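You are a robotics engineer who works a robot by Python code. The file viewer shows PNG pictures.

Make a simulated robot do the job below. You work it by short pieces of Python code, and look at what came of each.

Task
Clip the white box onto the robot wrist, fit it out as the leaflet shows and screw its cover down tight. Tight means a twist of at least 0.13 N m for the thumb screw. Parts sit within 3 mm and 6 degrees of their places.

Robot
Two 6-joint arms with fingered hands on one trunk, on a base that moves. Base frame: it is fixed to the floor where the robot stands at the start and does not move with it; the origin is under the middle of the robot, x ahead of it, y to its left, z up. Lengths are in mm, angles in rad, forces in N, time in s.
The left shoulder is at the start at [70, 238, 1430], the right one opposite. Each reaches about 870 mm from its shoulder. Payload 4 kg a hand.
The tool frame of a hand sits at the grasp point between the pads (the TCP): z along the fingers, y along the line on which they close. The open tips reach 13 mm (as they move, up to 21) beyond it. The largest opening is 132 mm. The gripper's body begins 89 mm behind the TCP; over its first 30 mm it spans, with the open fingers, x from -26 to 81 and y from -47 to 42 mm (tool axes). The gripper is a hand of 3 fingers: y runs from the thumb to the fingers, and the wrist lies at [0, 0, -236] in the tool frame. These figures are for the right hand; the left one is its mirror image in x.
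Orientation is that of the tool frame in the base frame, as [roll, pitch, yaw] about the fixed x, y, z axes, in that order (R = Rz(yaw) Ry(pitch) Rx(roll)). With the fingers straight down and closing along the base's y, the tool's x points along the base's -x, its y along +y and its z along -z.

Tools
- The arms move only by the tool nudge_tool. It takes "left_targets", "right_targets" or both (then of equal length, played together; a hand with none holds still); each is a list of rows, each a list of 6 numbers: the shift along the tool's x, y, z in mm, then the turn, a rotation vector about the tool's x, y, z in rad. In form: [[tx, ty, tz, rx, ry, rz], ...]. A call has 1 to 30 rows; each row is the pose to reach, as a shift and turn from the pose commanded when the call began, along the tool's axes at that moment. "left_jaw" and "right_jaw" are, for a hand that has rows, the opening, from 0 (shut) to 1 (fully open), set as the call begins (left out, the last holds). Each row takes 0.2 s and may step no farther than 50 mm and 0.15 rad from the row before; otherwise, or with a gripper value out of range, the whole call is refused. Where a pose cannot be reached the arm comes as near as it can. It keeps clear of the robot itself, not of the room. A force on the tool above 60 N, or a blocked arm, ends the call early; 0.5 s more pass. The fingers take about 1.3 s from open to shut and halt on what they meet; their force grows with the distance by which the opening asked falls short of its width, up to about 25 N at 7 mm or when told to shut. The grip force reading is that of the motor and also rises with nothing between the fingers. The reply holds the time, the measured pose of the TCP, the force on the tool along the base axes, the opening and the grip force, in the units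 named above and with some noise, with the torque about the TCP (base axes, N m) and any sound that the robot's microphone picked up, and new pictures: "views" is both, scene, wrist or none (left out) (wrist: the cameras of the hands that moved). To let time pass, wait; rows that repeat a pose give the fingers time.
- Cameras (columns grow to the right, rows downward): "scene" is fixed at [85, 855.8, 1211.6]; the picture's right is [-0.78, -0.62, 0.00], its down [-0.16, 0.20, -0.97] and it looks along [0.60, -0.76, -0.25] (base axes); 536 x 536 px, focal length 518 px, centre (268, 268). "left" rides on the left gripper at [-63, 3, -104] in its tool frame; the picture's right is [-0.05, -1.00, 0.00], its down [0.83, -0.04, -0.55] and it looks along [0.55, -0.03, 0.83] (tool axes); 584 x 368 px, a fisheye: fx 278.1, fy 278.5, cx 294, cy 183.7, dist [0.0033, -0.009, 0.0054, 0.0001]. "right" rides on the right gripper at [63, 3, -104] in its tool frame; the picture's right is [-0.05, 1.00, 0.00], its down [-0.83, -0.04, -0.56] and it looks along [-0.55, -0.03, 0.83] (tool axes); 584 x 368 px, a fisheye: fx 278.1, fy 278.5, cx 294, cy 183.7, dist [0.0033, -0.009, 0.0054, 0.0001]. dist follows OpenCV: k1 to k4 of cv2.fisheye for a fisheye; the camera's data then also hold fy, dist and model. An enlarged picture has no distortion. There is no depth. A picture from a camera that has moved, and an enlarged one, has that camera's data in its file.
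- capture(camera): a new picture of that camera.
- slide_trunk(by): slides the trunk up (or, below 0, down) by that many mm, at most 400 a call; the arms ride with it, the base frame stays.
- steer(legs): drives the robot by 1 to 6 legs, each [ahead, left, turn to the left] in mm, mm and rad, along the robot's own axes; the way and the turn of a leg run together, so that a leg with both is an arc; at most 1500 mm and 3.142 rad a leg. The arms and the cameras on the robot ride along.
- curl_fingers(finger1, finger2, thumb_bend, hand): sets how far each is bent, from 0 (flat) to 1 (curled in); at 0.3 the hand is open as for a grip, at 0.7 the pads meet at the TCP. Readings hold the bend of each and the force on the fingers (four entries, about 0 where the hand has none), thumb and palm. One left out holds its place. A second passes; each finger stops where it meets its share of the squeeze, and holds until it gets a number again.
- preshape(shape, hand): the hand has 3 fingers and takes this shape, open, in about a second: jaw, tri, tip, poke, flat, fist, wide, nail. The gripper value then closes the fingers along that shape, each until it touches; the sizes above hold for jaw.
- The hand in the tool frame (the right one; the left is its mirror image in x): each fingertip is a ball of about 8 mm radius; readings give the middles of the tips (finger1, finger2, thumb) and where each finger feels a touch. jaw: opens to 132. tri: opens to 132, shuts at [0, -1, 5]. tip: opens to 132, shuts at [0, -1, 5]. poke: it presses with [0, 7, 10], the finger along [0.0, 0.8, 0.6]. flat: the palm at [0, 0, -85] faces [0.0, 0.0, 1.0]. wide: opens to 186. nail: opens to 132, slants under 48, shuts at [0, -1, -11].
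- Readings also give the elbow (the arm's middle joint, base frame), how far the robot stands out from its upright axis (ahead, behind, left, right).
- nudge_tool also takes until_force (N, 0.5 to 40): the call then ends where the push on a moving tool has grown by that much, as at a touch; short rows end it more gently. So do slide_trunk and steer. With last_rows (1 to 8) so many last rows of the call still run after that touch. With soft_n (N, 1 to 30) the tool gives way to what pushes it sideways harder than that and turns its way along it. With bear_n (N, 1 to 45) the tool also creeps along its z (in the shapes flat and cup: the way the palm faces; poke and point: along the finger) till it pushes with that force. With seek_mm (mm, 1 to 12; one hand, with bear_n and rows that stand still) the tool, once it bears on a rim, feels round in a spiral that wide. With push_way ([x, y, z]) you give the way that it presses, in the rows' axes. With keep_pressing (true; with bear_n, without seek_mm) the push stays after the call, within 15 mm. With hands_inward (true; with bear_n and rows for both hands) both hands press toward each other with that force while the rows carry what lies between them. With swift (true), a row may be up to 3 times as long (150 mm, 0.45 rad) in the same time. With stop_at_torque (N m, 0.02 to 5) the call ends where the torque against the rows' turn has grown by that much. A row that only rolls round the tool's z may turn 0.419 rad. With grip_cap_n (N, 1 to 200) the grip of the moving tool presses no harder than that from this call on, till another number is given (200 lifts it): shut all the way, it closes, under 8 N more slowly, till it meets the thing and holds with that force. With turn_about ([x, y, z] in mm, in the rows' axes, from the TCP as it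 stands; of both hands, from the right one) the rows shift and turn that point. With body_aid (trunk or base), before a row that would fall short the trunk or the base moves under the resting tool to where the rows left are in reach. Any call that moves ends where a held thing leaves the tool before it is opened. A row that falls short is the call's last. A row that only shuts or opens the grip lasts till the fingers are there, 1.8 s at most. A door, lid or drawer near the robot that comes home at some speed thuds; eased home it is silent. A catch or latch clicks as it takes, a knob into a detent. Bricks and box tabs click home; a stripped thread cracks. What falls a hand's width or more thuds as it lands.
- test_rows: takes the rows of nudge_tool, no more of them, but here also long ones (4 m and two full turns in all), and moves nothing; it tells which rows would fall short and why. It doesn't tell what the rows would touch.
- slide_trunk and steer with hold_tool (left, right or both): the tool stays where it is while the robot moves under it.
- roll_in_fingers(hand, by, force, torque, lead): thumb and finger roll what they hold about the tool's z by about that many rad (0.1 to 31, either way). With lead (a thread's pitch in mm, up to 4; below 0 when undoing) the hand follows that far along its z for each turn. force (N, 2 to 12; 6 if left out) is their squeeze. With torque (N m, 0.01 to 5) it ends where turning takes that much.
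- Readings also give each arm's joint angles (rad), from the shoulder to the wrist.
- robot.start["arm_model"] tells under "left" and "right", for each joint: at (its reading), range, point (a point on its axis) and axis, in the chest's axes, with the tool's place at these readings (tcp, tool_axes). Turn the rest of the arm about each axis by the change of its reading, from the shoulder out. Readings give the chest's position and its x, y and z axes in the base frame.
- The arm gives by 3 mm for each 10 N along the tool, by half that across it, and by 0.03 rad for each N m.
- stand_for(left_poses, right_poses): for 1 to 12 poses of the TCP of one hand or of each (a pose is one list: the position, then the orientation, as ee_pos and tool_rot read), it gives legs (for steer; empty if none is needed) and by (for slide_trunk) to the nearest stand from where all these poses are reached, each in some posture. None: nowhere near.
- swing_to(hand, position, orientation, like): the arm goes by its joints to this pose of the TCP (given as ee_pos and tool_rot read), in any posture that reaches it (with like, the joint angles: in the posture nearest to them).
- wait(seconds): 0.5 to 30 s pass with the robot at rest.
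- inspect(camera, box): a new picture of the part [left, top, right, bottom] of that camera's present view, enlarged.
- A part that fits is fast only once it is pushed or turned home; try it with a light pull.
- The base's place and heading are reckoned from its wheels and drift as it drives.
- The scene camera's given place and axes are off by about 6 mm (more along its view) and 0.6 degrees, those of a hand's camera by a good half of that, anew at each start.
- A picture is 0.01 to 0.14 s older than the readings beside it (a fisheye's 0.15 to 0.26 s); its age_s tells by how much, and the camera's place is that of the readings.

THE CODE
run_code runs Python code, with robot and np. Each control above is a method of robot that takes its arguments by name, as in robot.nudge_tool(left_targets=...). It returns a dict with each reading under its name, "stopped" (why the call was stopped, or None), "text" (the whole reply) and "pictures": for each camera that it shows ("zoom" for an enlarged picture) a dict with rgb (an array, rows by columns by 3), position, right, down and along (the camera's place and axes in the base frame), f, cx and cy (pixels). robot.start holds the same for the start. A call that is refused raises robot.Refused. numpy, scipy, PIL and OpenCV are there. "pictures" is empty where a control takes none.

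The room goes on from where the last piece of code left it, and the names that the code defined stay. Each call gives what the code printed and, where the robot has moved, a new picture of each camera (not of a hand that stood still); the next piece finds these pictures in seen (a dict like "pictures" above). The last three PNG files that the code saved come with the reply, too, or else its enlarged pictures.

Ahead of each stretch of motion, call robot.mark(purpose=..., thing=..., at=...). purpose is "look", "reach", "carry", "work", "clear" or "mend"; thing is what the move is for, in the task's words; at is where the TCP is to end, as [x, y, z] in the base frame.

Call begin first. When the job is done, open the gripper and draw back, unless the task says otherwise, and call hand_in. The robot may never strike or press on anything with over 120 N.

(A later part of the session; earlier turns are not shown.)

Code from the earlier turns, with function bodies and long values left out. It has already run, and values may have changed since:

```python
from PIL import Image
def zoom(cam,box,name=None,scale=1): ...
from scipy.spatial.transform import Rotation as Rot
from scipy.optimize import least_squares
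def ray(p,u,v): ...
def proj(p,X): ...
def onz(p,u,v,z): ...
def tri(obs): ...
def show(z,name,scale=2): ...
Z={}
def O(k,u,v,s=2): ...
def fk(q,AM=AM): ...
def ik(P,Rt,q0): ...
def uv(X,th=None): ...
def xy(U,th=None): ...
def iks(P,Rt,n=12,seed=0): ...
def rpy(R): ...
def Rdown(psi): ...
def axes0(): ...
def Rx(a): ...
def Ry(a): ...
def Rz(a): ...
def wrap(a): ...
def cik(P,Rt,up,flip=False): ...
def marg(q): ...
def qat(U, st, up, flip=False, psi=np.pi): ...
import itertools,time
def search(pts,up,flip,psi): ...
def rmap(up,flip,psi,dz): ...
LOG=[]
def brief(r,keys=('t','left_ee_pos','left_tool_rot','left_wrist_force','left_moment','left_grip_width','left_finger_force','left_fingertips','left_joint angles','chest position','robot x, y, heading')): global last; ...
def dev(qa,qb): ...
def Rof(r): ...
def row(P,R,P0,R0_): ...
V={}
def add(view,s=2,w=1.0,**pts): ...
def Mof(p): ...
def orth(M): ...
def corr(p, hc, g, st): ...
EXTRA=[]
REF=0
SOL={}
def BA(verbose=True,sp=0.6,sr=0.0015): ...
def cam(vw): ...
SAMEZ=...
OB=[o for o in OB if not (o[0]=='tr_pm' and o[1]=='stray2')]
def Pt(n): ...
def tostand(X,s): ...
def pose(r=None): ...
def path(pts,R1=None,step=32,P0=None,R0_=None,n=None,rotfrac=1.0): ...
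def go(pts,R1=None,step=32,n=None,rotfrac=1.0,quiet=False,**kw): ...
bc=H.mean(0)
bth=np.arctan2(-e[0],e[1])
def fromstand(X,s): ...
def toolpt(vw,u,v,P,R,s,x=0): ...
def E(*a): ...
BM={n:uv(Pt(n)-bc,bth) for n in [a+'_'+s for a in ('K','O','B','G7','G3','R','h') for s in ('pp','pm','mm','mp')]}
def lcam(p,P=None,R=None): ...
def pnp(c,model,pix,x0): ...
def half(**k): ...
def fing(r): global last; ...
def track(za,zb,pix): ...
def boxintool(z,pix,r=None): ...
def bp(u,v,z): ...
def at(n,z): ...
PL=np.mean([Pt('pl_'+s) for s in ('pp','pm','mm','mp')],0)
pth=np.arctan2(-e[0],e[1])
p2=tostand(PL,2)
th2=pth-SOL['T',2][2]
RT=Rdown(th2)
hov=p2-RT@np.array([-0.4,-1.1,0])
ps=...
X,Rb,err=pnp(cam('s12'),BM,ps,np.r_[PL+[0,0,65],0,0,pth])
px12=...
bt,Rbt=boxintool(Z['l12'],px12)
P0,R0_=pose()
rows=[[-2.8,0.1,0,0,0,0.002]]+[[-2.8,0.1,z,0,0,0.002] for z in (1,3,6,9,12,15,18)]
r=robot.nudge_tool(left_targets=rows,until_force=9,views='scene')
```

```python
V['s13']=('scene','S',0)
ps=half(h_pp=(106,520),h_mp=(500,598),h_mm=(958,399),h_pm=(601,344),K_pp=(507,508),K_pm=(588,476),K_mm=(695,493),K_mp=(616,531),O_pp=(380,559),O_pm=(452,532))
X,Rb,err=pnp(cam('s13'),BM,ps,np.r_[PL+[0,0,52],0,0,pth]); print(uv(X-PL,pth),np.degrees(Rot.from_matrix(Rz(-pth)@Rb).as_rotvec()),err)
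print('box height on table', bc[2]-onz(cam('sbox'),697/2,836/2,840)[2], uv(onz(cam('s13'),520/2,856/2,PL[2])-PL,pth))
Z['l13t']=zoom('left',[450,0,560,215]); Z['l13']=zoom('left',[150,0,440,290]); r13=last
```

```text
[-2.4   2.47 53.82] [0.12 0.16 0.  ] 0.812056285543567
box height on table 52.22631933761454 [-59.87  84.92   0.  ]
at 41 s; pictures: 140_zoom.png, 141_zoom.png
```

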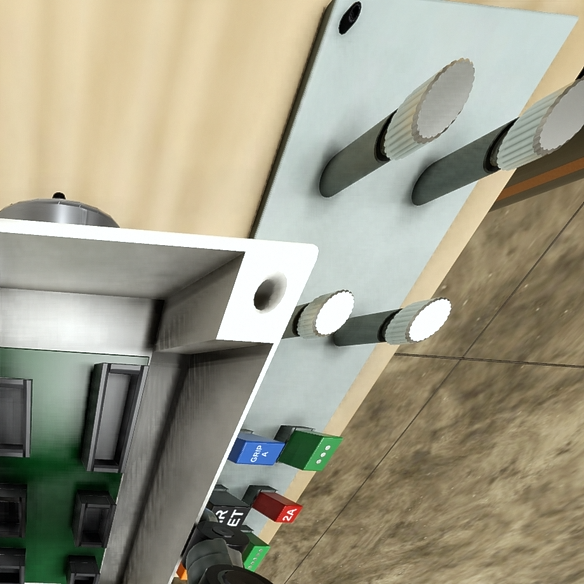

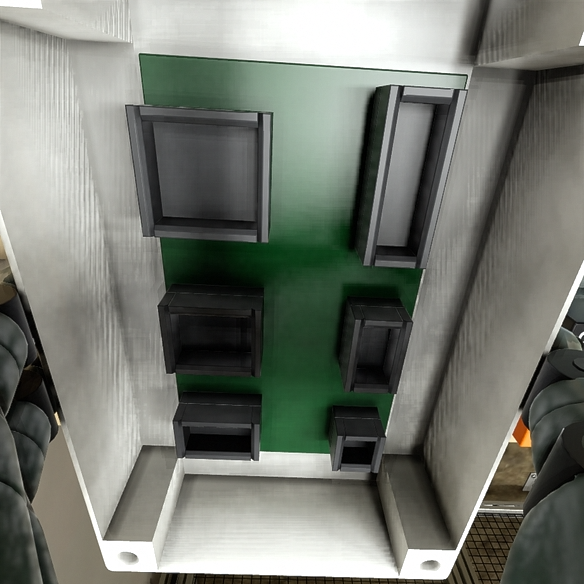

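```python
P0,R0_=pose()
tgt=np.r_[(p2+Rz(th2)@[-75,25,0])[:2],1028]
robot.mark(purpose='clear',thing='white box',at=[float(a) for a in tgt])
rows=[[0,0,0,0,0,0]]*2+path([P0+[0,0,22],P0+[-8,0,44],tgt],RT,step=26)
print(robot.test_rows(left_targets=rows)['text'][:60])
r=robot.nudge_tool(left_targets=rows,left_jaw=0.82); brief(r)
robot.mark(purpose='reach',thing='black relay AIR JET',at=[float(a) for a in tostand(np.r_[(Pt('bk_pp')+Pt('bk_mm'))[:2]/2,888],2)])
r=robot.preshape(shape='tip',hand='left'); brief(r)
Z['s14']=zoom('scene',[110,150,270,310],'a.png',2)
```

```text
every row is in reach
left fingertips at the last pose, as n
stopped: None
t: 44.0
left_ee_pos: [616.5, 401.1, 1027.8]
left_tool_rot: [3.14, 0.0, 1.753]
left_wrist_force: [-0.5, -0.9, -0.1]
left_moment: [0.0, 0.04, 0.0]
left_grip_width: 154.3
left_finger_force: 0.1
left_finger forces: [0.1, 0.1, 0.0, 0.0, 0.1, 0.0]
left_fingertips: [[-11.7, 84.2, -1.6], [12.2, 84.1, -0.7], [0.5, -85.1, -2.3]]
left_joint angles: [-0.222, 1.11, 0.0, 1.642, 1.096, -1.377, 0.26]
left joints allow a turn about the tool's z of: [3.142, -2.618]
robot x, y, heading: [231.6, -126.7, -0.011]
chest position: [234.4, -126.2, 1483.9]
stopped: None
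t: 44.9
left_ee_pos: [617.4, 399.7, 1027.4]
left_tool_rot: [3.14, 0.002, 1.753]
left_wrist_force: [0.4, 0.1, -0.4]
left_moment: [0.0, 0.01, 0.0]
left_grip_width: 132.0
left_finger_force: 0.1
left_finger forces: [0.1, 0.0, 0.0, 0.0, 0.1, 0.0]
left_fingertips: [[-11.8, 74.4, 4.9], [11.9, 74.5, 5.6], [-0.1, -75.6, 4.0]]
left_joint angles: [-0.216, 1.105, 0.0, 1.641, 1.093, -1.382, 0.257]
robot x, y, heading: [231.6, -126.7, -0.011]
chest position: [234.5, -126.1, 1483.9]
at 45 s; pictures: scene, left, a.png
```

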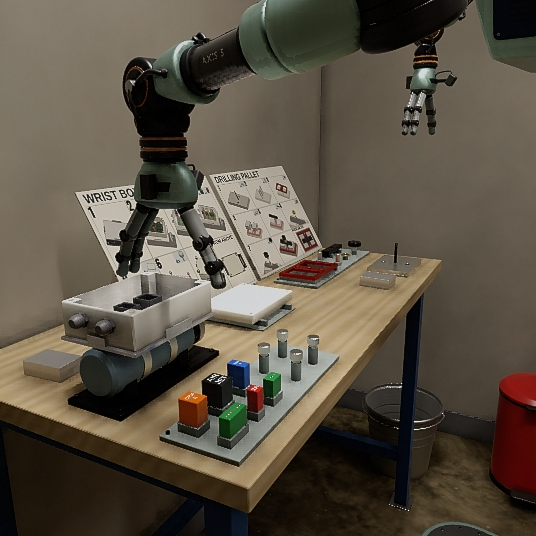

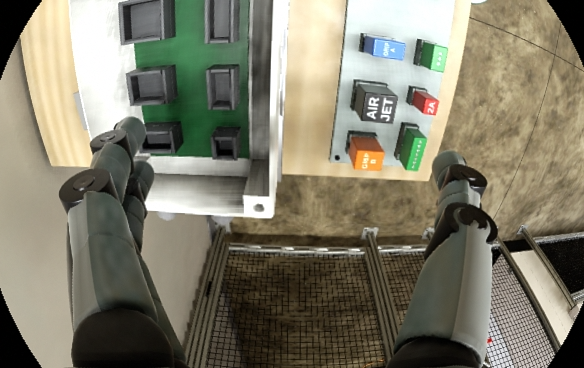

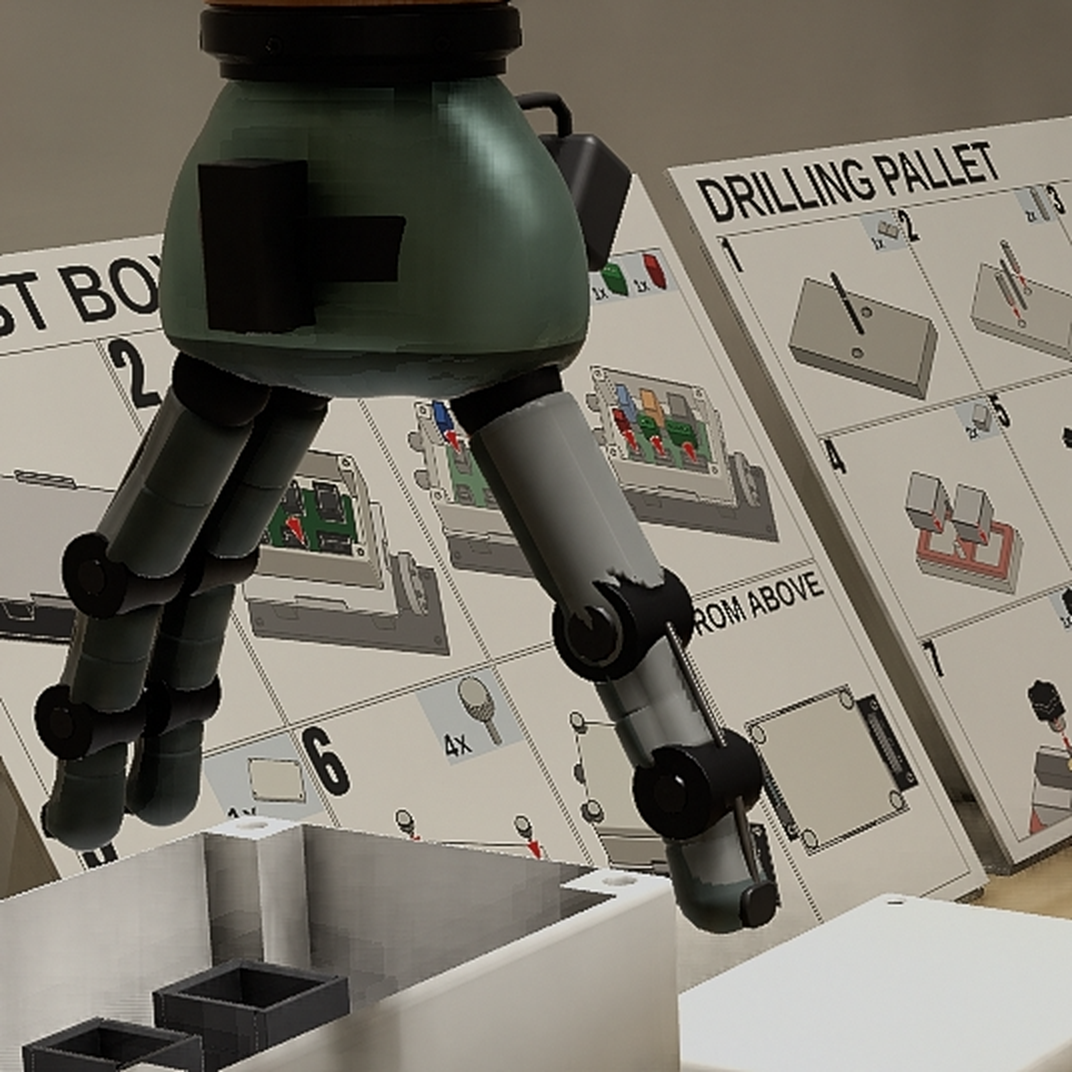

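```python
Z['l14a']=zoom('left',[100,0,290,220],'a.png',2)
Z['l14b']=zoom('left',[325,10,465,185],'b.png',2)
Z['l14c']=zoom('left',[320,0,480,40],'c.png',2)
```

```text
at 45 s; pictures: a.png, b.png, c.png
```

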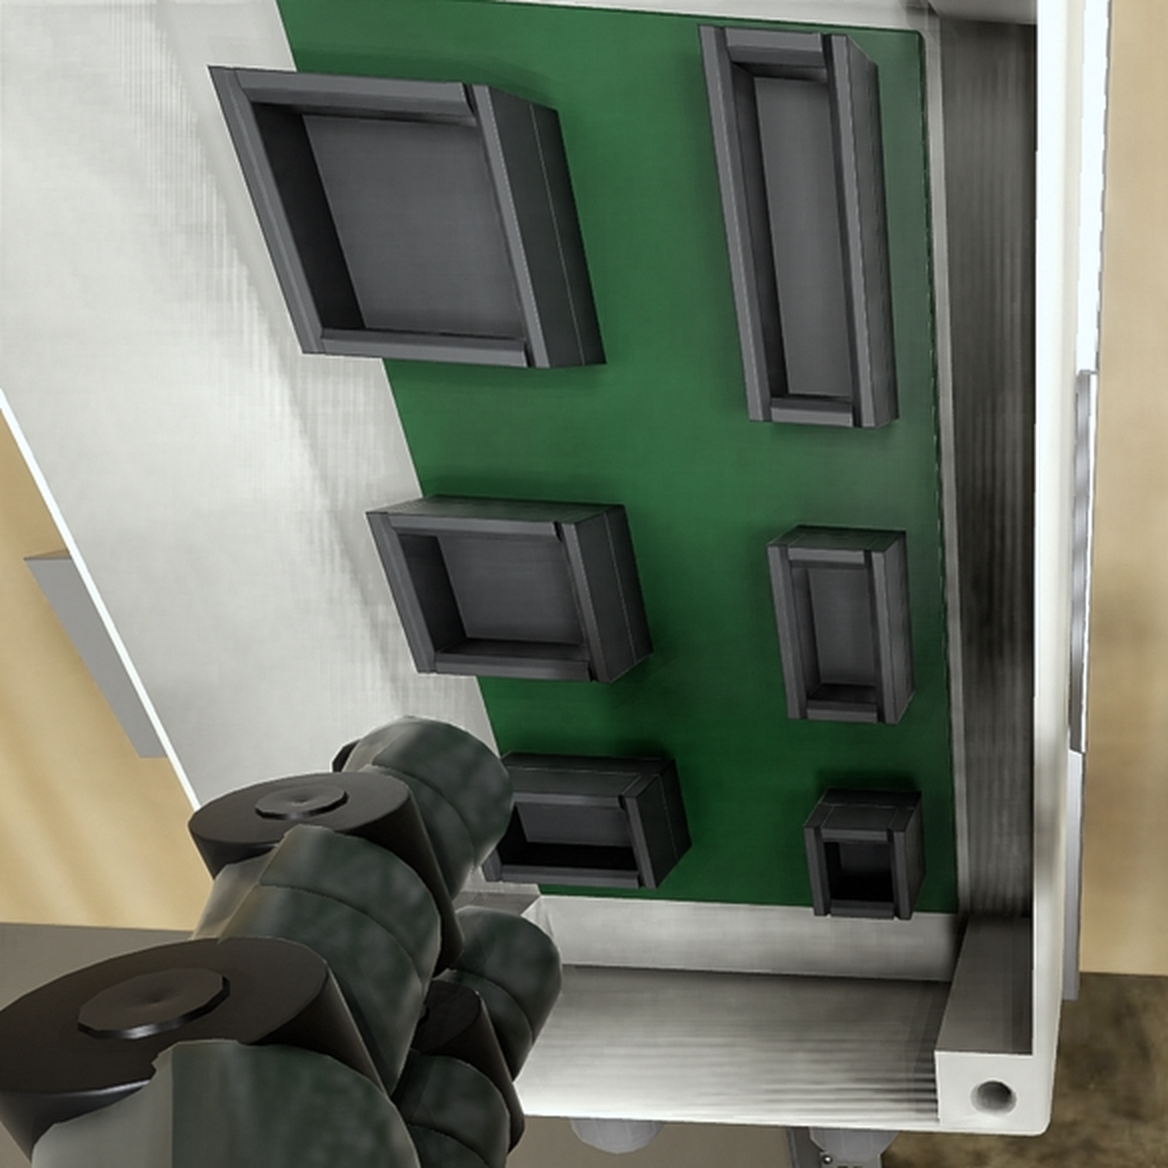

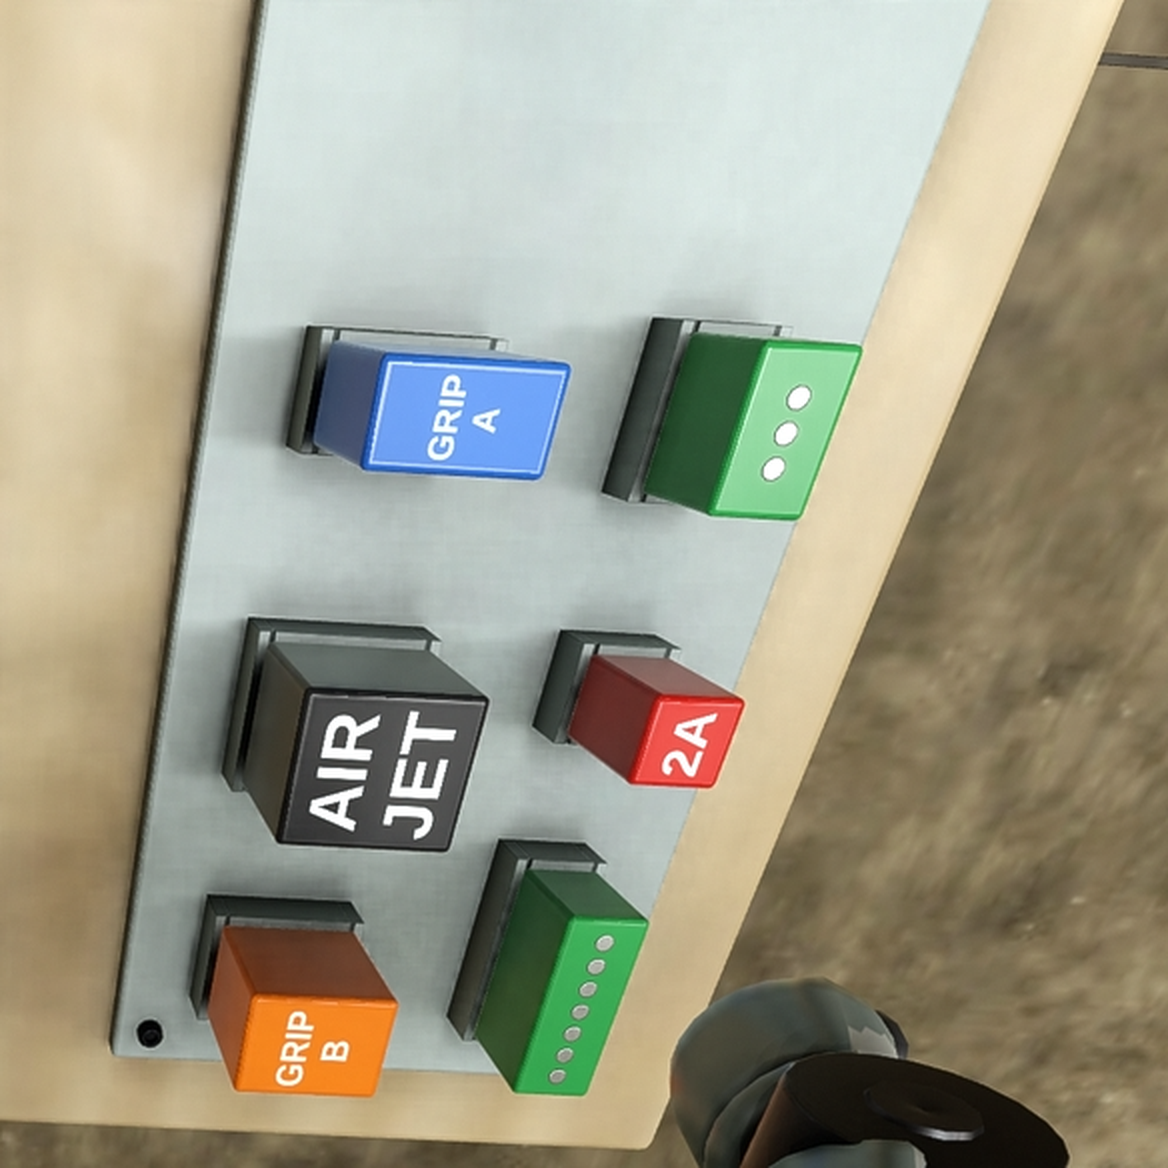

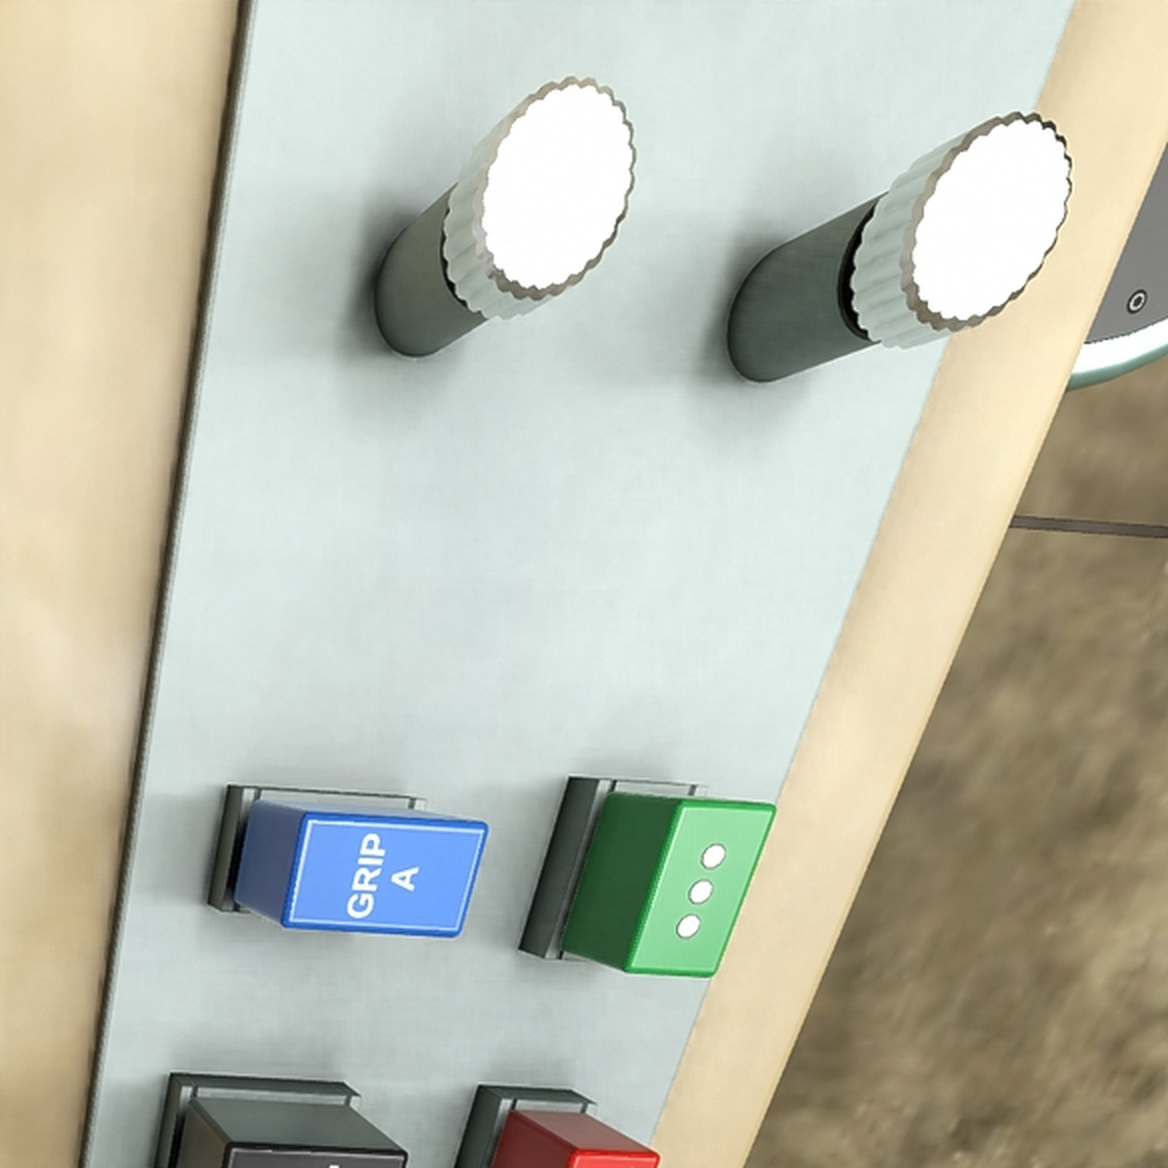

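```python
BODY={}  # prefix -> reference point; pose in SOL['B',prefix]
bc0=bc.copy()
SOL['B','@']=np.r_[PL+[0,0,52.5],0,0,pth-bth]; SOL['B','#']=np.r_[PL+[0,2.7,64.5],0,0,pth-bth]
def base(n): return n[1:] if n[0] in '@#' else n
GSIG={'L11':(1.5,0.005),'L3':(1.0,0.003)}
def BA(verbose=True,sp=0.6,sr=0.002,only=None):
    pts=sorted({base(o[0]) for o in OB}); groups=sorted({V[o[1]][1] for o in OB if V[o[1]][0]!='scene'}); stands=sorted({V[o[1]][2] for o in OB}-{REF}); cams=['scene','left','right']
    X0={}
    for n in pts:
        oo=[o for o in OB if o[0]==n]
        if ('P',n) in SOL: X0[n]=SOL['P',n]
        elif len({V[o[1]][1] for o in oo})>1: X0[n]=tri([(Z[o[1]],o[2],o[3]) for o in oo])[0]
        else: X0[n]=onz(Z[oo[0][1]],oo[0][2],oo[0][3],880)
    keys=[('C',c) for c in cams]+[('G',g) for g in groups]+[('T',s) for s in stands]+[('B',b) for b in '@#']+[('P',n) for n in pts]
    sz={'C':6,'G':6,'T':3,'P':3,'B':6}; off={};i=0
    for k in keys: off[k]=slice(i,i+sz[k[0]]); i+=sz[k[0]]
    x0=np.zeros(i); sc=np.ones(i)
    for k in keys:
        if k[0]=='P': x0[off[k]]=X0[k[1]]
        elif k in SOL: x0[off[k]]=SOL[k]
        if k[0] in 'CGB': sc[off[k]]=[1,1,1,.003,.003,.003]
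        if k[0]=='T': sc[off[k]]=[1,1,.003]
    byv={}
    for o in OB: byv.setdefault(o[1],[]).append(o)
    pre={vw:(np.array([np.arange(off['P',base(o[0])].start,off['P',base(o[0])].stop) for o in oo]),{b:np.array([o[0][0]==b for o in oo]) for b in '@#'},np.array([o[2:4] for o in oo]),np.array([o[4] for o in oo])[:,None]/0.7) for vw,oo in byv.items()}
    pi=np.array([np.arange(off['P',n].start,off['P',n].stop) for n in pts]); PX=np.array([X0[n] for n in pts])
    def f(x,det=False):
        out=[];D=[]; RB={b:Rot.from_rotvec(x[off['B',b]][3:]).as_matrix() for b in '@#'}
        for vw,oo in byv.items():
            c,g,s=V[vw]; ii,mk,U,w=pre[vw]
            q=corr(Z[vw],x[off['C',c]],None if c=='scene' else x[off['G',g]],None if s==REF else x[off['T',s]])
            X=x[ii]
            for b in '@#':
                if mk[b].any(): X[mk[b]]=(X[mk[b]]-bc0)@RB[b].T+x[off['B',b]][:3]
            e=(proj(q,X)-U)*w
            out.append(e.ravel())
            if det: D+=[(o[0],vw,ee) for o,ee in zip(oo,e)]
        if det: return D
        out.append(x[off['C','scene']]/[5,5,8,.008,.008,.008])
        for c in ('left','right'): out.append(x[off['C',c]]/[3,3,4,.005,.005,.005])
        for g in groups:
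            a,b=GSIG.get(g,(sp,sr)); out.append(x[off['G',g]]/[a,a,a,b,b,b])
        for s in stands: out.append(x[off['T',s]]/[15,15,.02])
        out.append(x[off['B','@']][3:5]/0.001)
        for S in SAMEZ:
            z=np.array([x[off['P',n]][2] for n in S if ('P',n) in off])
            if len(z)>1: out.append((z-z.mean())/0.15)
        for e in EXTRA: out.append(np.atleast_1d(e(lambda *k:x[off[k]])))
        out.append(((x[pi]-PX)/300).ravel())
        return np.concatenate(out)
    s=least_squares(f,x0,x_scale=sc,loss='soft_l1',f_scale=2.5,max_nfev=15)
    for k in keys: SOL[k]=s.x[off[k]].copy()
    cov_=np.linalg.inv(s.jac.T@s.jac); sd=np.sqrt(np.diag(cov_))
    if verbose:
        print('cost',round(s.cost,1),'n',len(s.fun),'params',len(x0))
        for k in keys:
            if k[0] in 'CGTB' and (only is None or k[1] in only):
                m=np.where(sc[off[k]]<1,1000,1); print(k,SOL[k]*m,'sd',sd[off[k]]*m)
        print('bad',[(a,b,e.round(1)) for a,b,e in f(s.x,True) if np.abs(e).max()>3.5])
def addb(view,pre,px,w=1.0):
    for n,(u,v) in px.items(): OB.append([pre+n,view,u,v,w])
V['l12']=V['l12t']=('left','L12',3)
for k in ('l14a','l14b','l14c'): V[k]=('left','L14',3)
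SOL['T',3]=SOL['T',2].copy()
addb('l12','#',px12); addb('l12t','#',half(h_mm=(533,582)))
addb('s12','#',half(h_pp=(96,470),h_mp=(491,550),h_mm=(951,358),h_pm=(592,302),K_pp=(496,466),K_pm=(577,433),K_mm=(685,452),K_mp=(606,489),O_pp=(369,514),O_pm=(440,488)))
addb('s13','@',ps)
add('l12t',w=0.6,sB=(835,235),sD=(1071,259),sA=(640,629),sC=(821,642),bolt_pm=(671,67),g3c=(625,900),tr_pm=(643,26),tr_mm=(1092,76))
addb('l14a','@',half(K_pm=(207,66),K_mm=(490,86),K_mp=(550,367),K_pp=(303,353),O_pm=(366,513),O_mm=(575,524),O_mp=(609,682),O_pp=(417,673),B_mm=(636,797),B_mp=(655,889),G7_pm=(698,26),G7_mm=(847,35),G7_mp=(875,427),G7_pp=(750,421),G3_pm=(767,545),G3_mm=(884,551),G3_mp=(897,723),G3_pp=(789,718),R_pm=(805,826),R_mm=(904,831),R_mp=(911,919),R_pp=(814,915),h_mp=(993,1098)))
add('l14b',bl_pm=(385,351),bl_mm=(572,361),bl_mp=(541,480),bl_pp=(361,470),g3_pm=(766,338),g3_mm=(862,344),g3_mp=(798,520),g3_pp=(708,516),g3c=(786,433),bk_pm=(307,688),bk_mm=(490,696),bk_mp=(447,852),bk_pp=(276,845),rd_pm=(659,694),rd_mm=(745,698),rd_mp=(712,788),rd_pp=(630,785),or_pm=(252,994),or_mm=(398,999),or_mp=(373,1097),or_pp=(234,1093),g7_pm=(574,917),g7_mm=(648,920),g7_mp=(584,1096),g7_pp=(514,1093),g7a=(604,943),g7c=(580,1012),g7b=(557,1076),bolt_pp=(150,1036),tr_pp=(114,1055))
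add('l14c',sA=(557,187),sC=(990,221))
for a in ('or','bk','bl','g7','g3','rd'): SAMEZ.append([a+'_'+s for s in ('pp','pm','mm','mp')])
EXTRA.append(lambda g:[(np.linalg.norm(g('P','h_pp')-g('P','h_mp'))-110)/0.1,(np.linalg.norm(g('P','h_pp')-g('P','h_pm'))-160)/0.1,(np.linalg.norm(g('P','h_mp')-g('P','h_mm'))-160)/0.1])
t0=time.time(); BA(); print(time.time()-t0)
def S3(n):
    X=Pt(base(n))
    if n[0]=='@': X=Rot.from_rotvec(SOL['B','@'][3:]).as_matrix()@(X-bc0)+SOL['B','@'][:3]
    return tostand(X,3)
def rect(a):
    Q=np.array([S3(a+'_'+s) for s in ('pp','pm','mm','mp')]); e1=(Q[0]+Q[1]-Q[2]-Q[3])/2; e2=(Q[0]+Q[3]-Q[1]-Q[2])/2
    l1,l2=np.linalg.norm(e1),np.linalg.norm(e2); th=(np.arctan2(e1[1],e1[0])*l1**2+np.arctan2(-e2[0],e2[1])*l2**2)/(l1**2+l2**2)
    return Q.mean(0),th,l1,l2
def report():
    for a in ('@h','@K','@O','@B','@G7','@G3','@R','bk','or','bl','g7','g3','rd','cv','tr'):
        c,th,l1,l2=rect(a); print(a,c,'%.2f deg %.1f x %.1f'%(np.degrees(th),l1,l2))
    for a in ('sA','sB','sC','sD'): print(a,S3(a))
report()
```

```text
cost 206.5 n 1237 params 357
('C', 'scene') [ 2.21  0.04  0.99 -0.79 -0.2   5.2 ] sd [1.62 2.4  1.17 0.77 2.58 1.08]
('C', 'left') [ 0.1   3.17  1.96 -3.05  0.88  3.43] sd [0.86 1.5  2.06 1.14 1.79 2.39]
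('C', 'right') [ 0.46  0.14  1.63 -6.55 -2.27  1.83] sd [1.39 2.06 2.45 2.38 2.47 2.56]
('G', 'L0') [ 0.17 -0.56  0.   -0.75  0.78  0.94] sd [0.54 0.55 0.44 1.38 1.52 1.27]
('G', 'L1') [-0.22  0.48  0.5   1.27  0.37 -0.28] sd [0.54 0.55 0.48 1.32 1.43 1.27]
('G', 'L11') [-0.04  0.08  0.44 -5.85  1.66  0.3 ] sd [1.49 1.49 0.51 1.46 1.93 4.86]
('G', 'L12') [ 0.27  0.36 -0.61 -0.77 -0.03 -1.1 ] sd [0.49 0.49 0.36 1.25 1.43 1.61]
('G', 'L14') [-0.28 -0.35  0.   -0.57  0.44  0.84] sd [0.49 0.49 0.32 1.33 1.31 1.62]
('G', 'L2') [ 0.06  0.04  1.01 -0.15 -0.25 -0.91] sd [0.59 0.59 0.45 1.23 1.38 1.28]
('G', 'L3') [-0.51 -0.19 -0.01  0.51  2.29 -1.1 ] sd [0.62 0.57 0.43 1.42 1.76 1.83]
('G', 'L4') [ 0.18  0.08 -0.92  1.31 -0.64  0.57] sd [0.54 0.52 0.42 1.69 1.71 1.71]
('G', 'R0') [ 0.57 -0.28 -0.2  -1.13 -2.65 -2.27] sd [0.61 0.55 0.57 1.57 1.77 1.71]
('G', 'R1') [-0.53  0.3   0.18  0.94  1.48  1.71] sd [0.61 0.56 0.57 1.6  1.71 1.7 ]
('T', 1) [-3.95  7.67  7.1 ] sd [1.49 1.19 2.29]
('T', 2) [-3.65  8.22  5.13] sd [1.79 1.82 5.1 ]
('T', 3) [-3.12  5.47  8.89] sd [1.05 1.06 2.04]
('B', '@') [688.49 397.93 986.64   0.22  -0.14  15.21] sd [1.46 0.69 0.36 0.89 0.93 1.35]
('B', '#') [688.65 399.37 997.58   4.59  -9.74  19.72] sd [1.48 0.7  0.38 1.67 2.17 1.64]
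bad [('or_mm', 'ltray', array([ 0.9, -3.9]))]
31.90170121192932
@h [694.24 391.14 986.2 ] 10.19 deg 110.1 x 160.0
@K [726.28 354.41 959.96] 10.19 deg 34.0 x 29.9
@O [717.93 400.63 960.07] 10.03 deg 31.0 x 23.8
@B [710.63 440.97 960.06] 9.95 deg 31.0 x 17.9
@G7 [674.35 344.07 959.77] 10.15 deg 17.8 x 41.9
@G3 [665.32 394.35 959.78] 10.24 deg 17.8 x 26.9
@R [657.83 435.66 959.94] 10.46 deg 17.7 x 17.8
bk [536.31 398.6  893.67] 10.30 deg 31.4 x 27.5
or [526.65 452.82 893.38] 10.26 deg 28.7 x 21.9
bl [545.95 344.31 893.54] 10.41 deg 28.6 x 15.8
g7 [474.61 436.35 885.48] 10.27 deg 15.3 x 39.6
g3 [492.89 334.85 885.51] 10.28 deg 15.2 x 24.7
rd [484.34 382.05 889.6 ] 10.44 deg 15.3 x 15.5
cv [768.79  62.32 875.35] 10.10 deg 110.3 x 160.2
tr [524.75 315.28 847.02] 10.16 deg 115.2 x 329.1
sA [558.36 270.07 893.75]
sB [569.89 206.19 893.77]
sC [504.11 260.45 893.86]
sD [515.73 196.44 893.73]
at 45 s; pictures: none, as the robot has not moved
```

```python
TH3=np.radians(10.2); RT=Rdown(TH3); EU=RT[:,1]; EV=RT[:,0]
def tgt_part(a,z): c=rect(a)[0]+EU*0.7; c[2]=z; return c
g=tgt_part('bk',914)
robot.mark(purpose='reach',thing='black relay AIR JET',at=[float(a) for a in tgt_part('bk',890)])
r=go([[580,400,1018],[545,399,965],g],RT,step=26,left_jaw=0.33,views='both')
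Z['l15']=zoom('left',[200,70,400,270],'a.png',2)
Z['s15']=zoom('scene',[150,290,290,430],'b.png',2)
```

```text
stopped: None
t: 47.6
left_ee_pos: [539.2, 396.7, 914.8]
left_tool_rot: [-3.138, -0.005, 1.751]
left_wrist_force: [0.6, 0.4, 0.0]
left_moment: [-0.01, 0.0, 0.0]
left_grip_width: 43.2
left_finger_force: 0.0
left_finger forces: [0.1, 0.0, 0.1, 0.0, 0.1, 0.1]
left_fingertips: [[-11.8, 30.8, 5.6], [12.4, 28.0, 5.9], [-0.5, -31.8, 4.3]]
left_joint angles: [-0.419, 0.942, 0.0, 1.552, 0.944, -1.145, 0.178]
left joints allow a turn about the tool's z of: [3.142, -2.793]
robot x, y, heading: [231.6, -126.7, -0.011]
chest position: [234.0, -126.2, 1483.9]
at 48 s; pictures: scene, left, a.png, b.png
```

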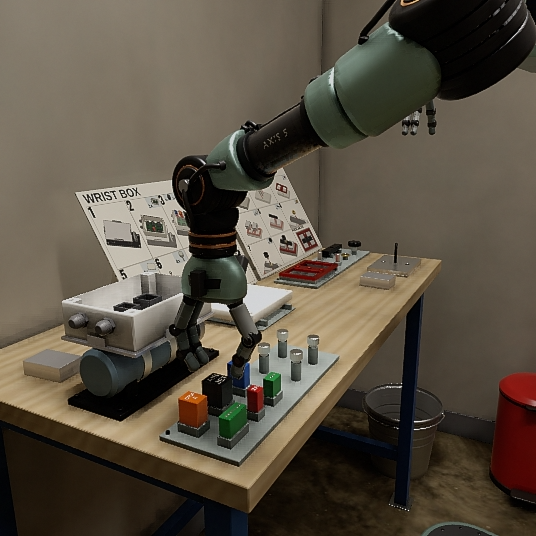

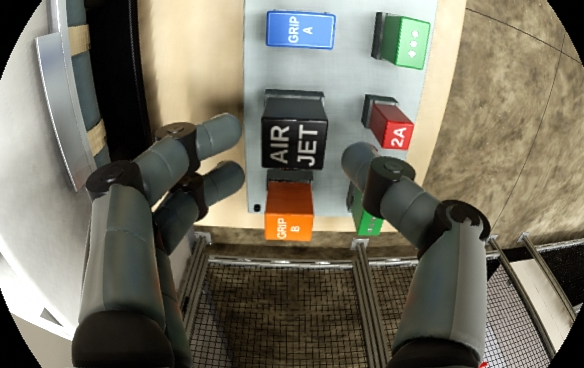

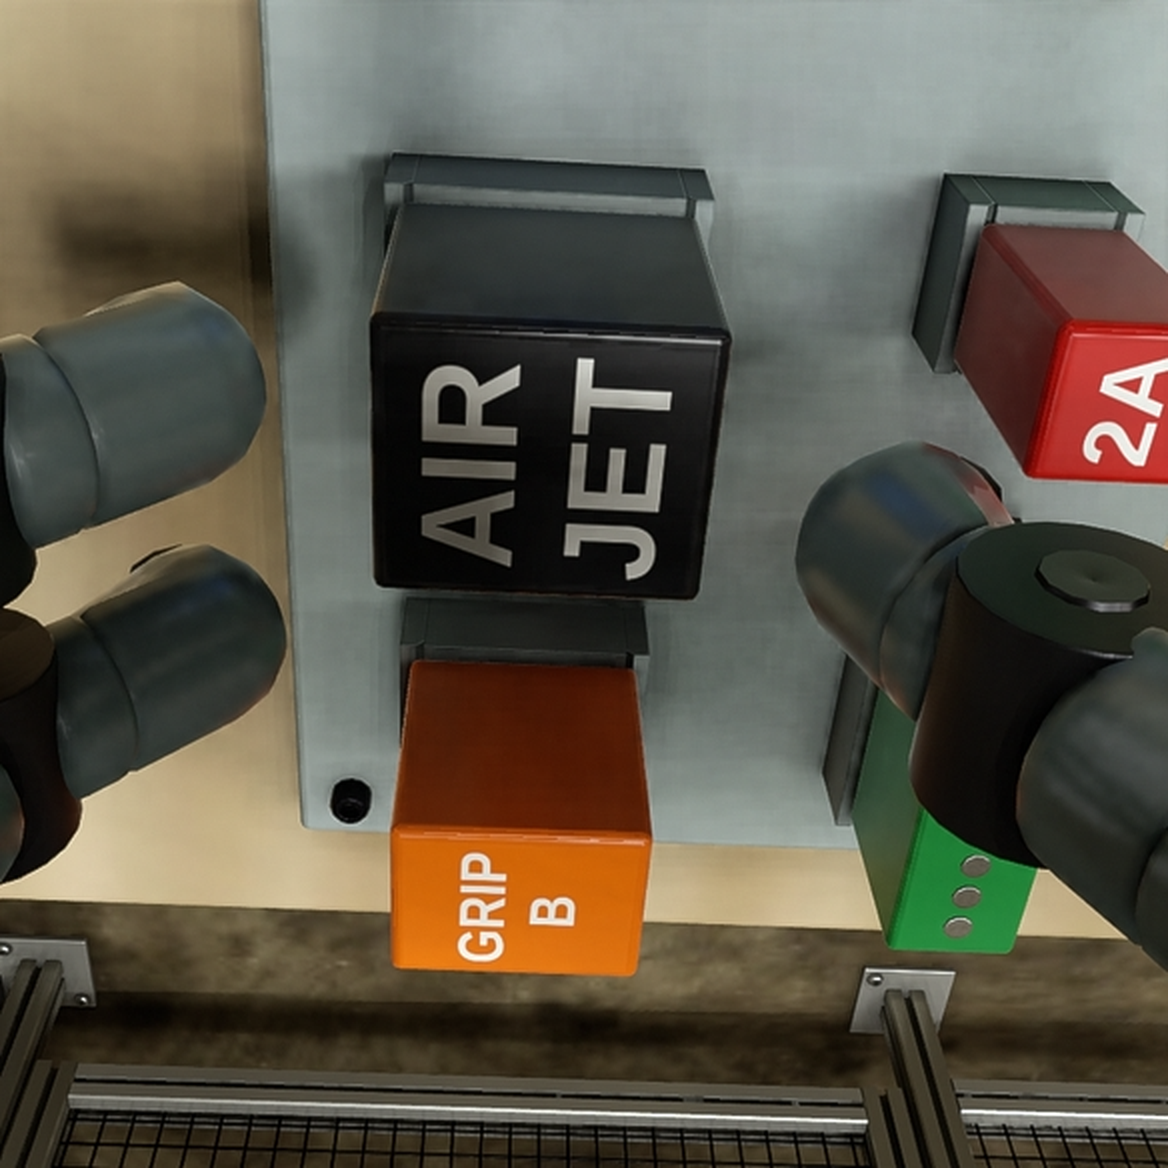

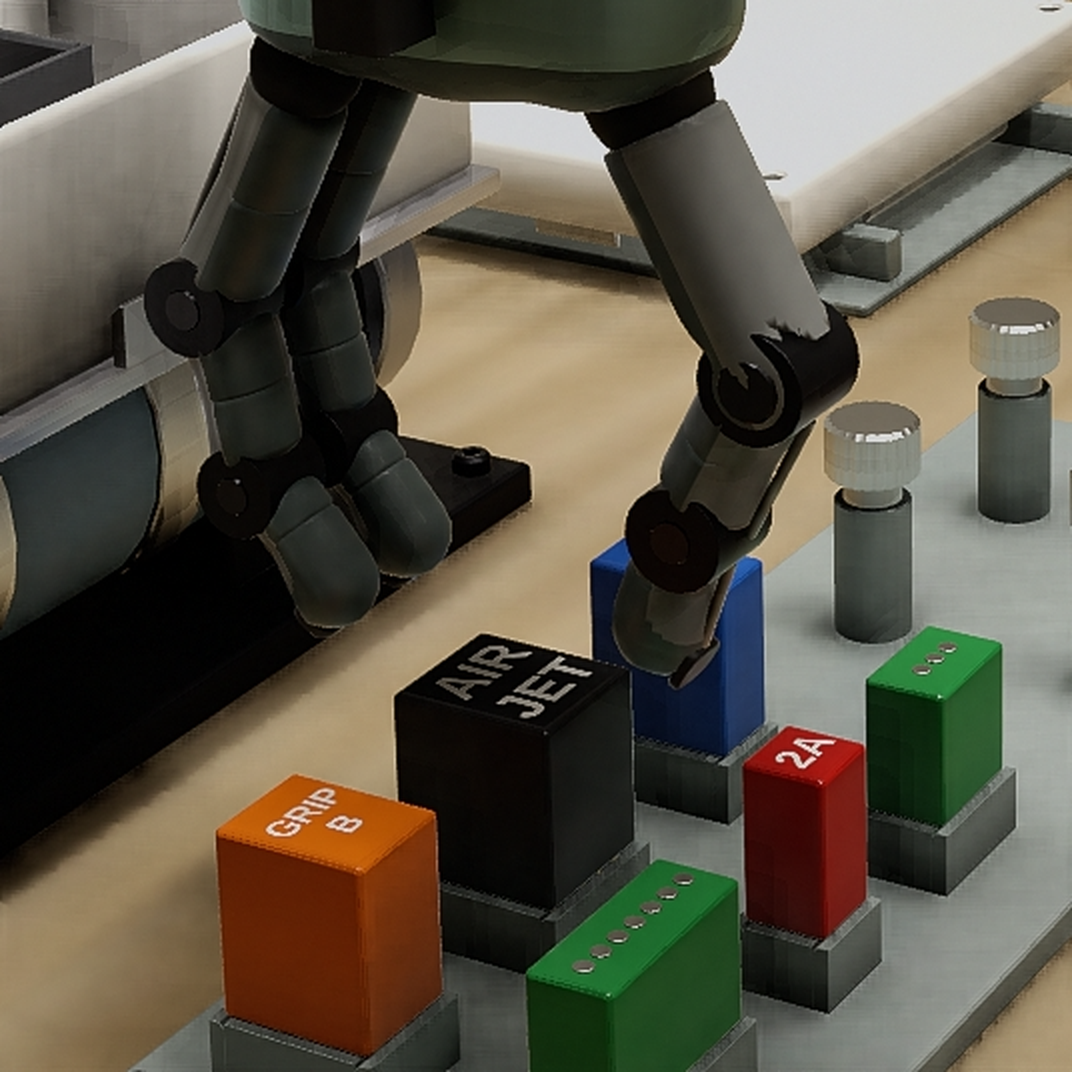

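```python
from PIL import ImageDraw
def sphere_outline(c,X,r):
    d=X-c['position']; L=np.linalg.norm(d); d=d/L; a=np.cross(d,[1,0,0.]); a/=np.linalg.norm(a); b=np.cross(d,a)
    rr=r*np.sqrt(1-(r/L)**2); cc=X-d*r*r/L
    return proj(c,np.array([cc+rr*(np.cos(t)*a+np.sin(t)*b) for t in np.linspace(0,2*np.pi,50)]))
def overlay(z,polys,name,s=2,gamma=1.0):
    a=(255*(z['rgb']/255.)**gamma).astype(np.uint8)
    im=Image.fromarray(a); im=im.resize((int(im.width*s),int(im.height*s)),Image.LANCZOS); d=ImageDraw.Draw(im)
    for p,col in polys: d.line([tuple(q*s) for q in p],fill=col,width=1)
    im.save(name)
def quad(a): return np.array([S3(a+'_'+s) for s in ('pp','pm','mm','mp','pp')])
P0,R0_=pose(); c=lcam(Z['l15'])
polys=[(sphere_outline(c,P0+R0_@np.array(t),8),'yellow') for t in last['left_fingertips']]+[(proj(c,quad(a)),'cyan') for a in ('bk','or','rd')]
overlay(Z['l15'],polys,'a.png',gamma=0.7)
print('bk in tool',R0_.T@(rect('bk')[0]-P0))
Qs=np.array([onz(c,u/2,v/2,893.6) for u,v in [(371,315),(732,331),(696,599),(374,587)]]); print(R0_.T@(Qs.mean(0)-P0),np.linalg.norm(Qs-np.roll(Qs,1,0),axis=1))
```

```text
bk in tool [ 2.29 -2.43 21.15]
[ 1.07 -0.02 21.21] [27.54 31.55 27.5  31.53]
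at 48 s; pictures: a.png
```

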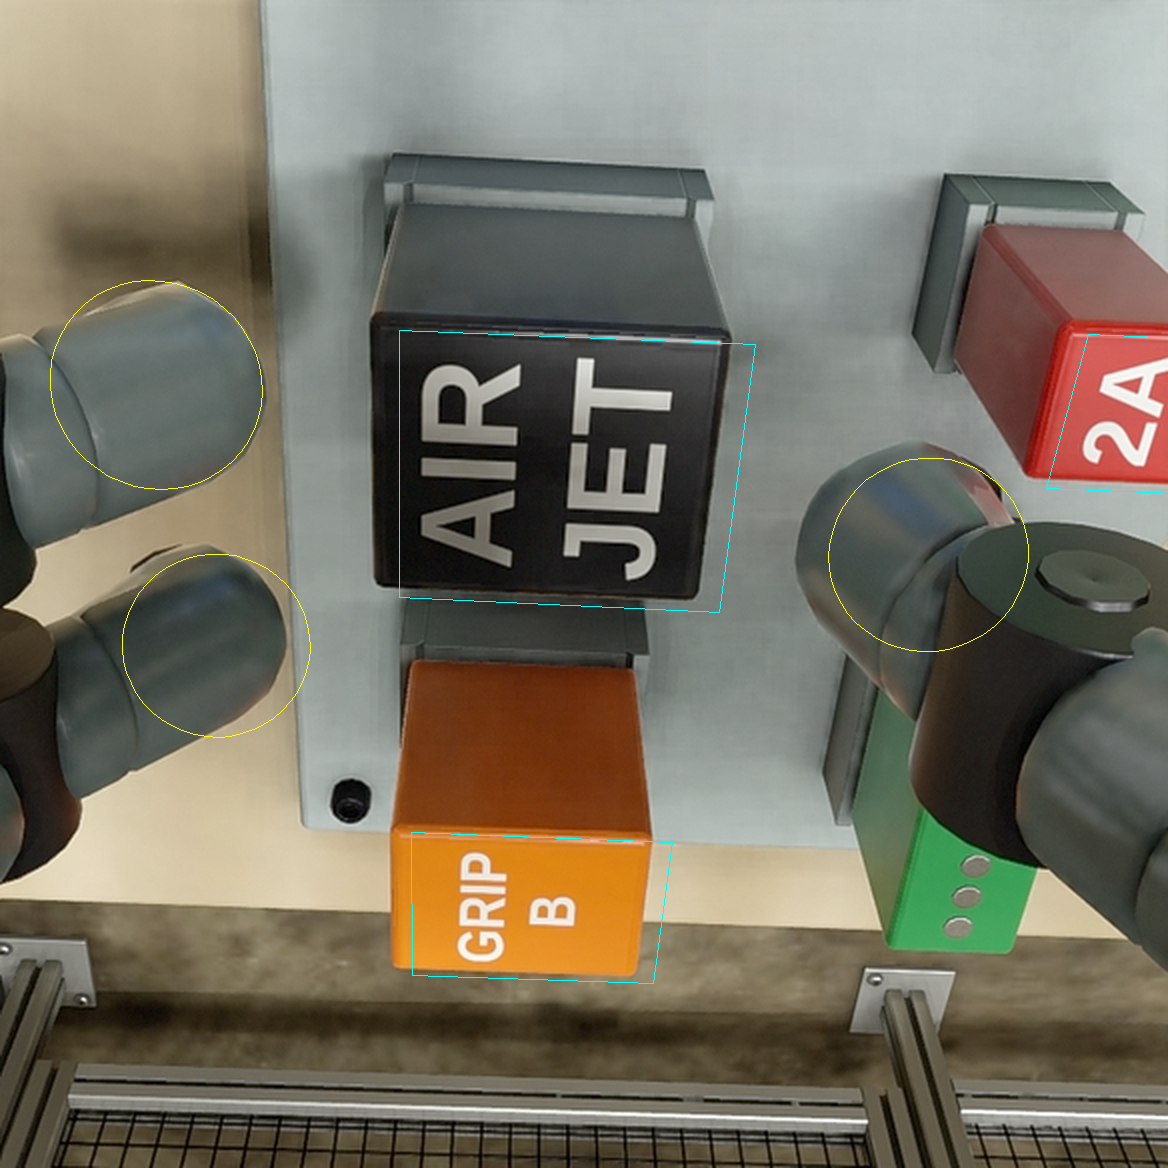

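```python
def campose(p):  # tool pose implied by a picture's nominal camera data
    p0=robot.start['pictures']['left']; Ps=np.array(robot.start['left_ee_pos']); Rs=Rof(robot.start)
    Mc=Rs.T@orth(Mof(p0)); tc=Rs.T@(p0['position']-Ps); R=orth(Mof(p))@Mc.T
    return p['position']-R@tc,R
Pc,Rc=campose(Z['l15']); print(Pc,rpy(Rc)*1000,last['left_ee_pos'],last['left_tool_rot'],Z['l15']['age_s'])
r=robot.wait(seconds=0.5); fing(r); print(r['left_tool_rot'],r['left_joint angles'],r['chest position'])
z=zoom('left',[200,70,400,270]); Pc,Rc=campose(z); print(Pc,rpy(Rc)*1000)
pp={'a':(371/2,315/2),'b':(732/2,331/2),'c':(696/2,599/2),'d':(374/2,587/2)}
print(track(Z['l15'],z,pp),pp)
Z['l15b']=z
```

```text
[538.49 397.93 913.87] [-3138.9     -4.4   1751.73] [539.2, 396.7, 914.8] [-3.138, -0.005, 1.751] 0.189
t 48.1 pos [539.3, 396.8, 914.9] F [0.13, -0.04, -0.04] M [0.03, -0.02, -0.03] w 43.2 ff [0.0, 0.0, 0.0, 0.1, 0.1, 0.1] 
   tips [[-11.8, 30.8, 5.6], [12.4, 28.0, 5.9], [-0.5, -31.8, 4.3]] touch None 
[-3.138, -0.005, 1.751] [-0.417, 0.942, 0.0, 1.552, 0.944, -1.145, 0.178] [234.0, -126.2, 1483.9]
[538.58 398.01 913.96] [-3138.91    -4.29  1752.01]
{'a': (np.float32(189.18875), np.float32(161.14758)), 'b': (np.float32(367.6706), np.float32(169.16858)), 'c': (np.float32(349.7681), np.float32(301.4363)), 'd': (np.float32(190.11308), np.float32(295.42834))} {'a': (185.5, 157.5), 'b': (366.0, 165.5), 'c': (348.0, 299.5), 'd': (187.0, 293.5)}
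at 48 s; pictures: scene, 156_zoom.png
```

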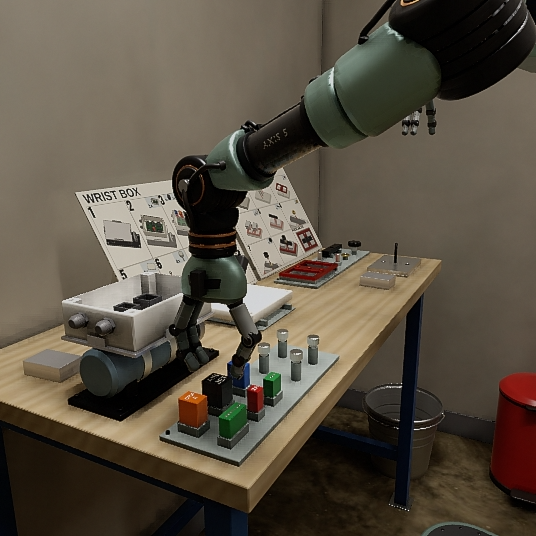

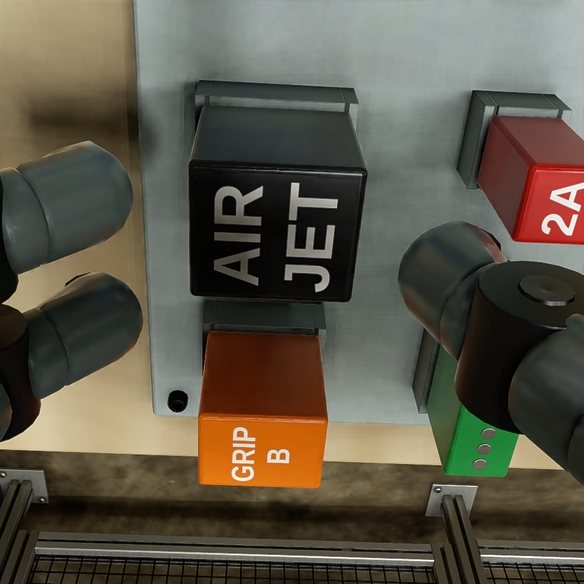

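```python
def logat(t): return [l for l in LOG if abs(l['t']-t)<0.06][-1]
rows_=[('ltray',robot.start),('l1',logat(1.3)),('l2a',logat(7.3)),('l3a',logat(10.6)),('l4a',logat(13.3)),('l8a',logat(22.8)),('l9b',logat(27.9)),('l9c',logat(29.9)),('l10',logat(32.9)),('l11',logat(35.0)),('l12',logat(38.5)),('l13',logat(40.8)),('l14a',logat(44.9)),('l15',logat(47.6)),('l15b',logat(48.1))]
TCs=[];MCs=[]
for k,r in rows_:
    P,R=pose(r); tc=R.T@(Z[k]['position']-P); M=R.T@orth(Mof(Z[k])); TCs.append(tc); MCs.append(M)
    print(k,tc,Rot.from_matrix(M@MCs[0].T).as_rotvec()*1000)
print(np.mean(TCs,0),np.std(TCs,0))
```

```text
ltray [ -63.49    4.   -102.42] [0. 0. 0.]
l1 [ -63.38    1.7  -103.65] [-0.08  1.28 -0.59]
l2a [ -62.67    4.42 -100.9 ] [-0.52  1.17 -1.39]
l3a [ -63.6     4.39 -101.97] [-1.09  1.07  3.06]
l4a [ -63.69    3.45 -103.14] [ 0.69 -1.88 -1.58]
l8a [ -61.91    3.13 -102.33] [-3.11  1.09  1.25]
l9b [ -63.6     1.96 -101.43] [-4.42  0.28  0.54]
l9c [ -63.7     1.98 -101.43] [-4.49  0.4   0.54]
l10 [ -62.76    2.3  -100.91] [-1.    0.4  -2.49]
l11 [ -63.71    2.62 -102.19] [-1.86 -1.51  0.84]
l12 [ -63.02    2.23 -102.22] [-1.72  0.77 -0.03]
l13 [ -63.24    3.96 -101.76] [-0.79  2.49  2.18]
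l14a [ -62.3     2.75 -101.97] [-1.6  1.4  2.8]
l15 [ -62.1     3.48 -101.52] [-0.9  -0.6  -0.73]
l15b [ -62.1     3.48 -101.52] [-0.91 -0.72 -1.  ]
[ -63.02    3.06 -101.96] [0.64 0.88 0.73]
at 48 s; pictures: none, as the robot has not moved
```

```python
TCM=np.mean(TCs,0); MCM=orth(np.mean(MCs,0))
def tcam(z):
    # the calibrated camera in tool coordinates
    q=dict(z); q.update(position=TCM.copy(),right=MCM[:,0],down=MCM[:,1],along=MCM[:,2]); return corr(q,SOL['C','left'],None,None)
def line(d,n,rot=(0,0,0)):
    t=np.arange(1,n+1)/n; s=0.5*t+0.5*(0.5-0.5*np.cos(np.pi*t)); return [list(np.array(d)*a)+list(np.array(rot)*a) for a in s]
r=robot.nudge_tool(left_targets=[[1.2,-0.1,6,0,0,0],[1.6,-0.2,15,0,0,0],[1.6,-0.2,22,0,0,0],[1.6,-0.2,24.2,0,0,0]]); fing(r)
r=robot.nudge_tool(left_targets=[[0,0,0,0,0,0]]*5,left_jaw=0.0,grip_cap_n=14); fing(r)
Z['l16']=zoom('left',[200,70,400,270],'a.png',1.5)
Z['s16']=zoom('scene',[170,330,280,440],'b.png',1.5)
```

```text
t 49.4 pos [535.2, 399.2, 890.5] F [-0.1, -0.4, 0.2] M [-0.03, -0.04, -0.02] w 43.2 ff [0.1, 0.0, 0.0, 0.1, 0.0, 0.1] 
   tips [[-11.8, 30.8, 5.6], [12.4, 28.0, 5.9], [-0.5, -31.8, 4.3]] touch None 
t 50.9 pos [535.4, 398.9, 890.7] F [0.1, -0.1, 0.22] M [0.02, 0.0, -0.03] w 28.0 ff [6.5, 6.5, 0.1, 0.0, 13.1, 0.0] 
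   tips [[-12.3, 22.9, 4.8], [11.7, 23.0, 4.9], [0.3, -21.8, 3.3]] touch [[-11.4, 16.8, 5.0], [11.4, 16.6, 5.2], [-0.8, -15.1, 4.0]]
at 51 s; pictures: scene, left, a.png, b.png
```

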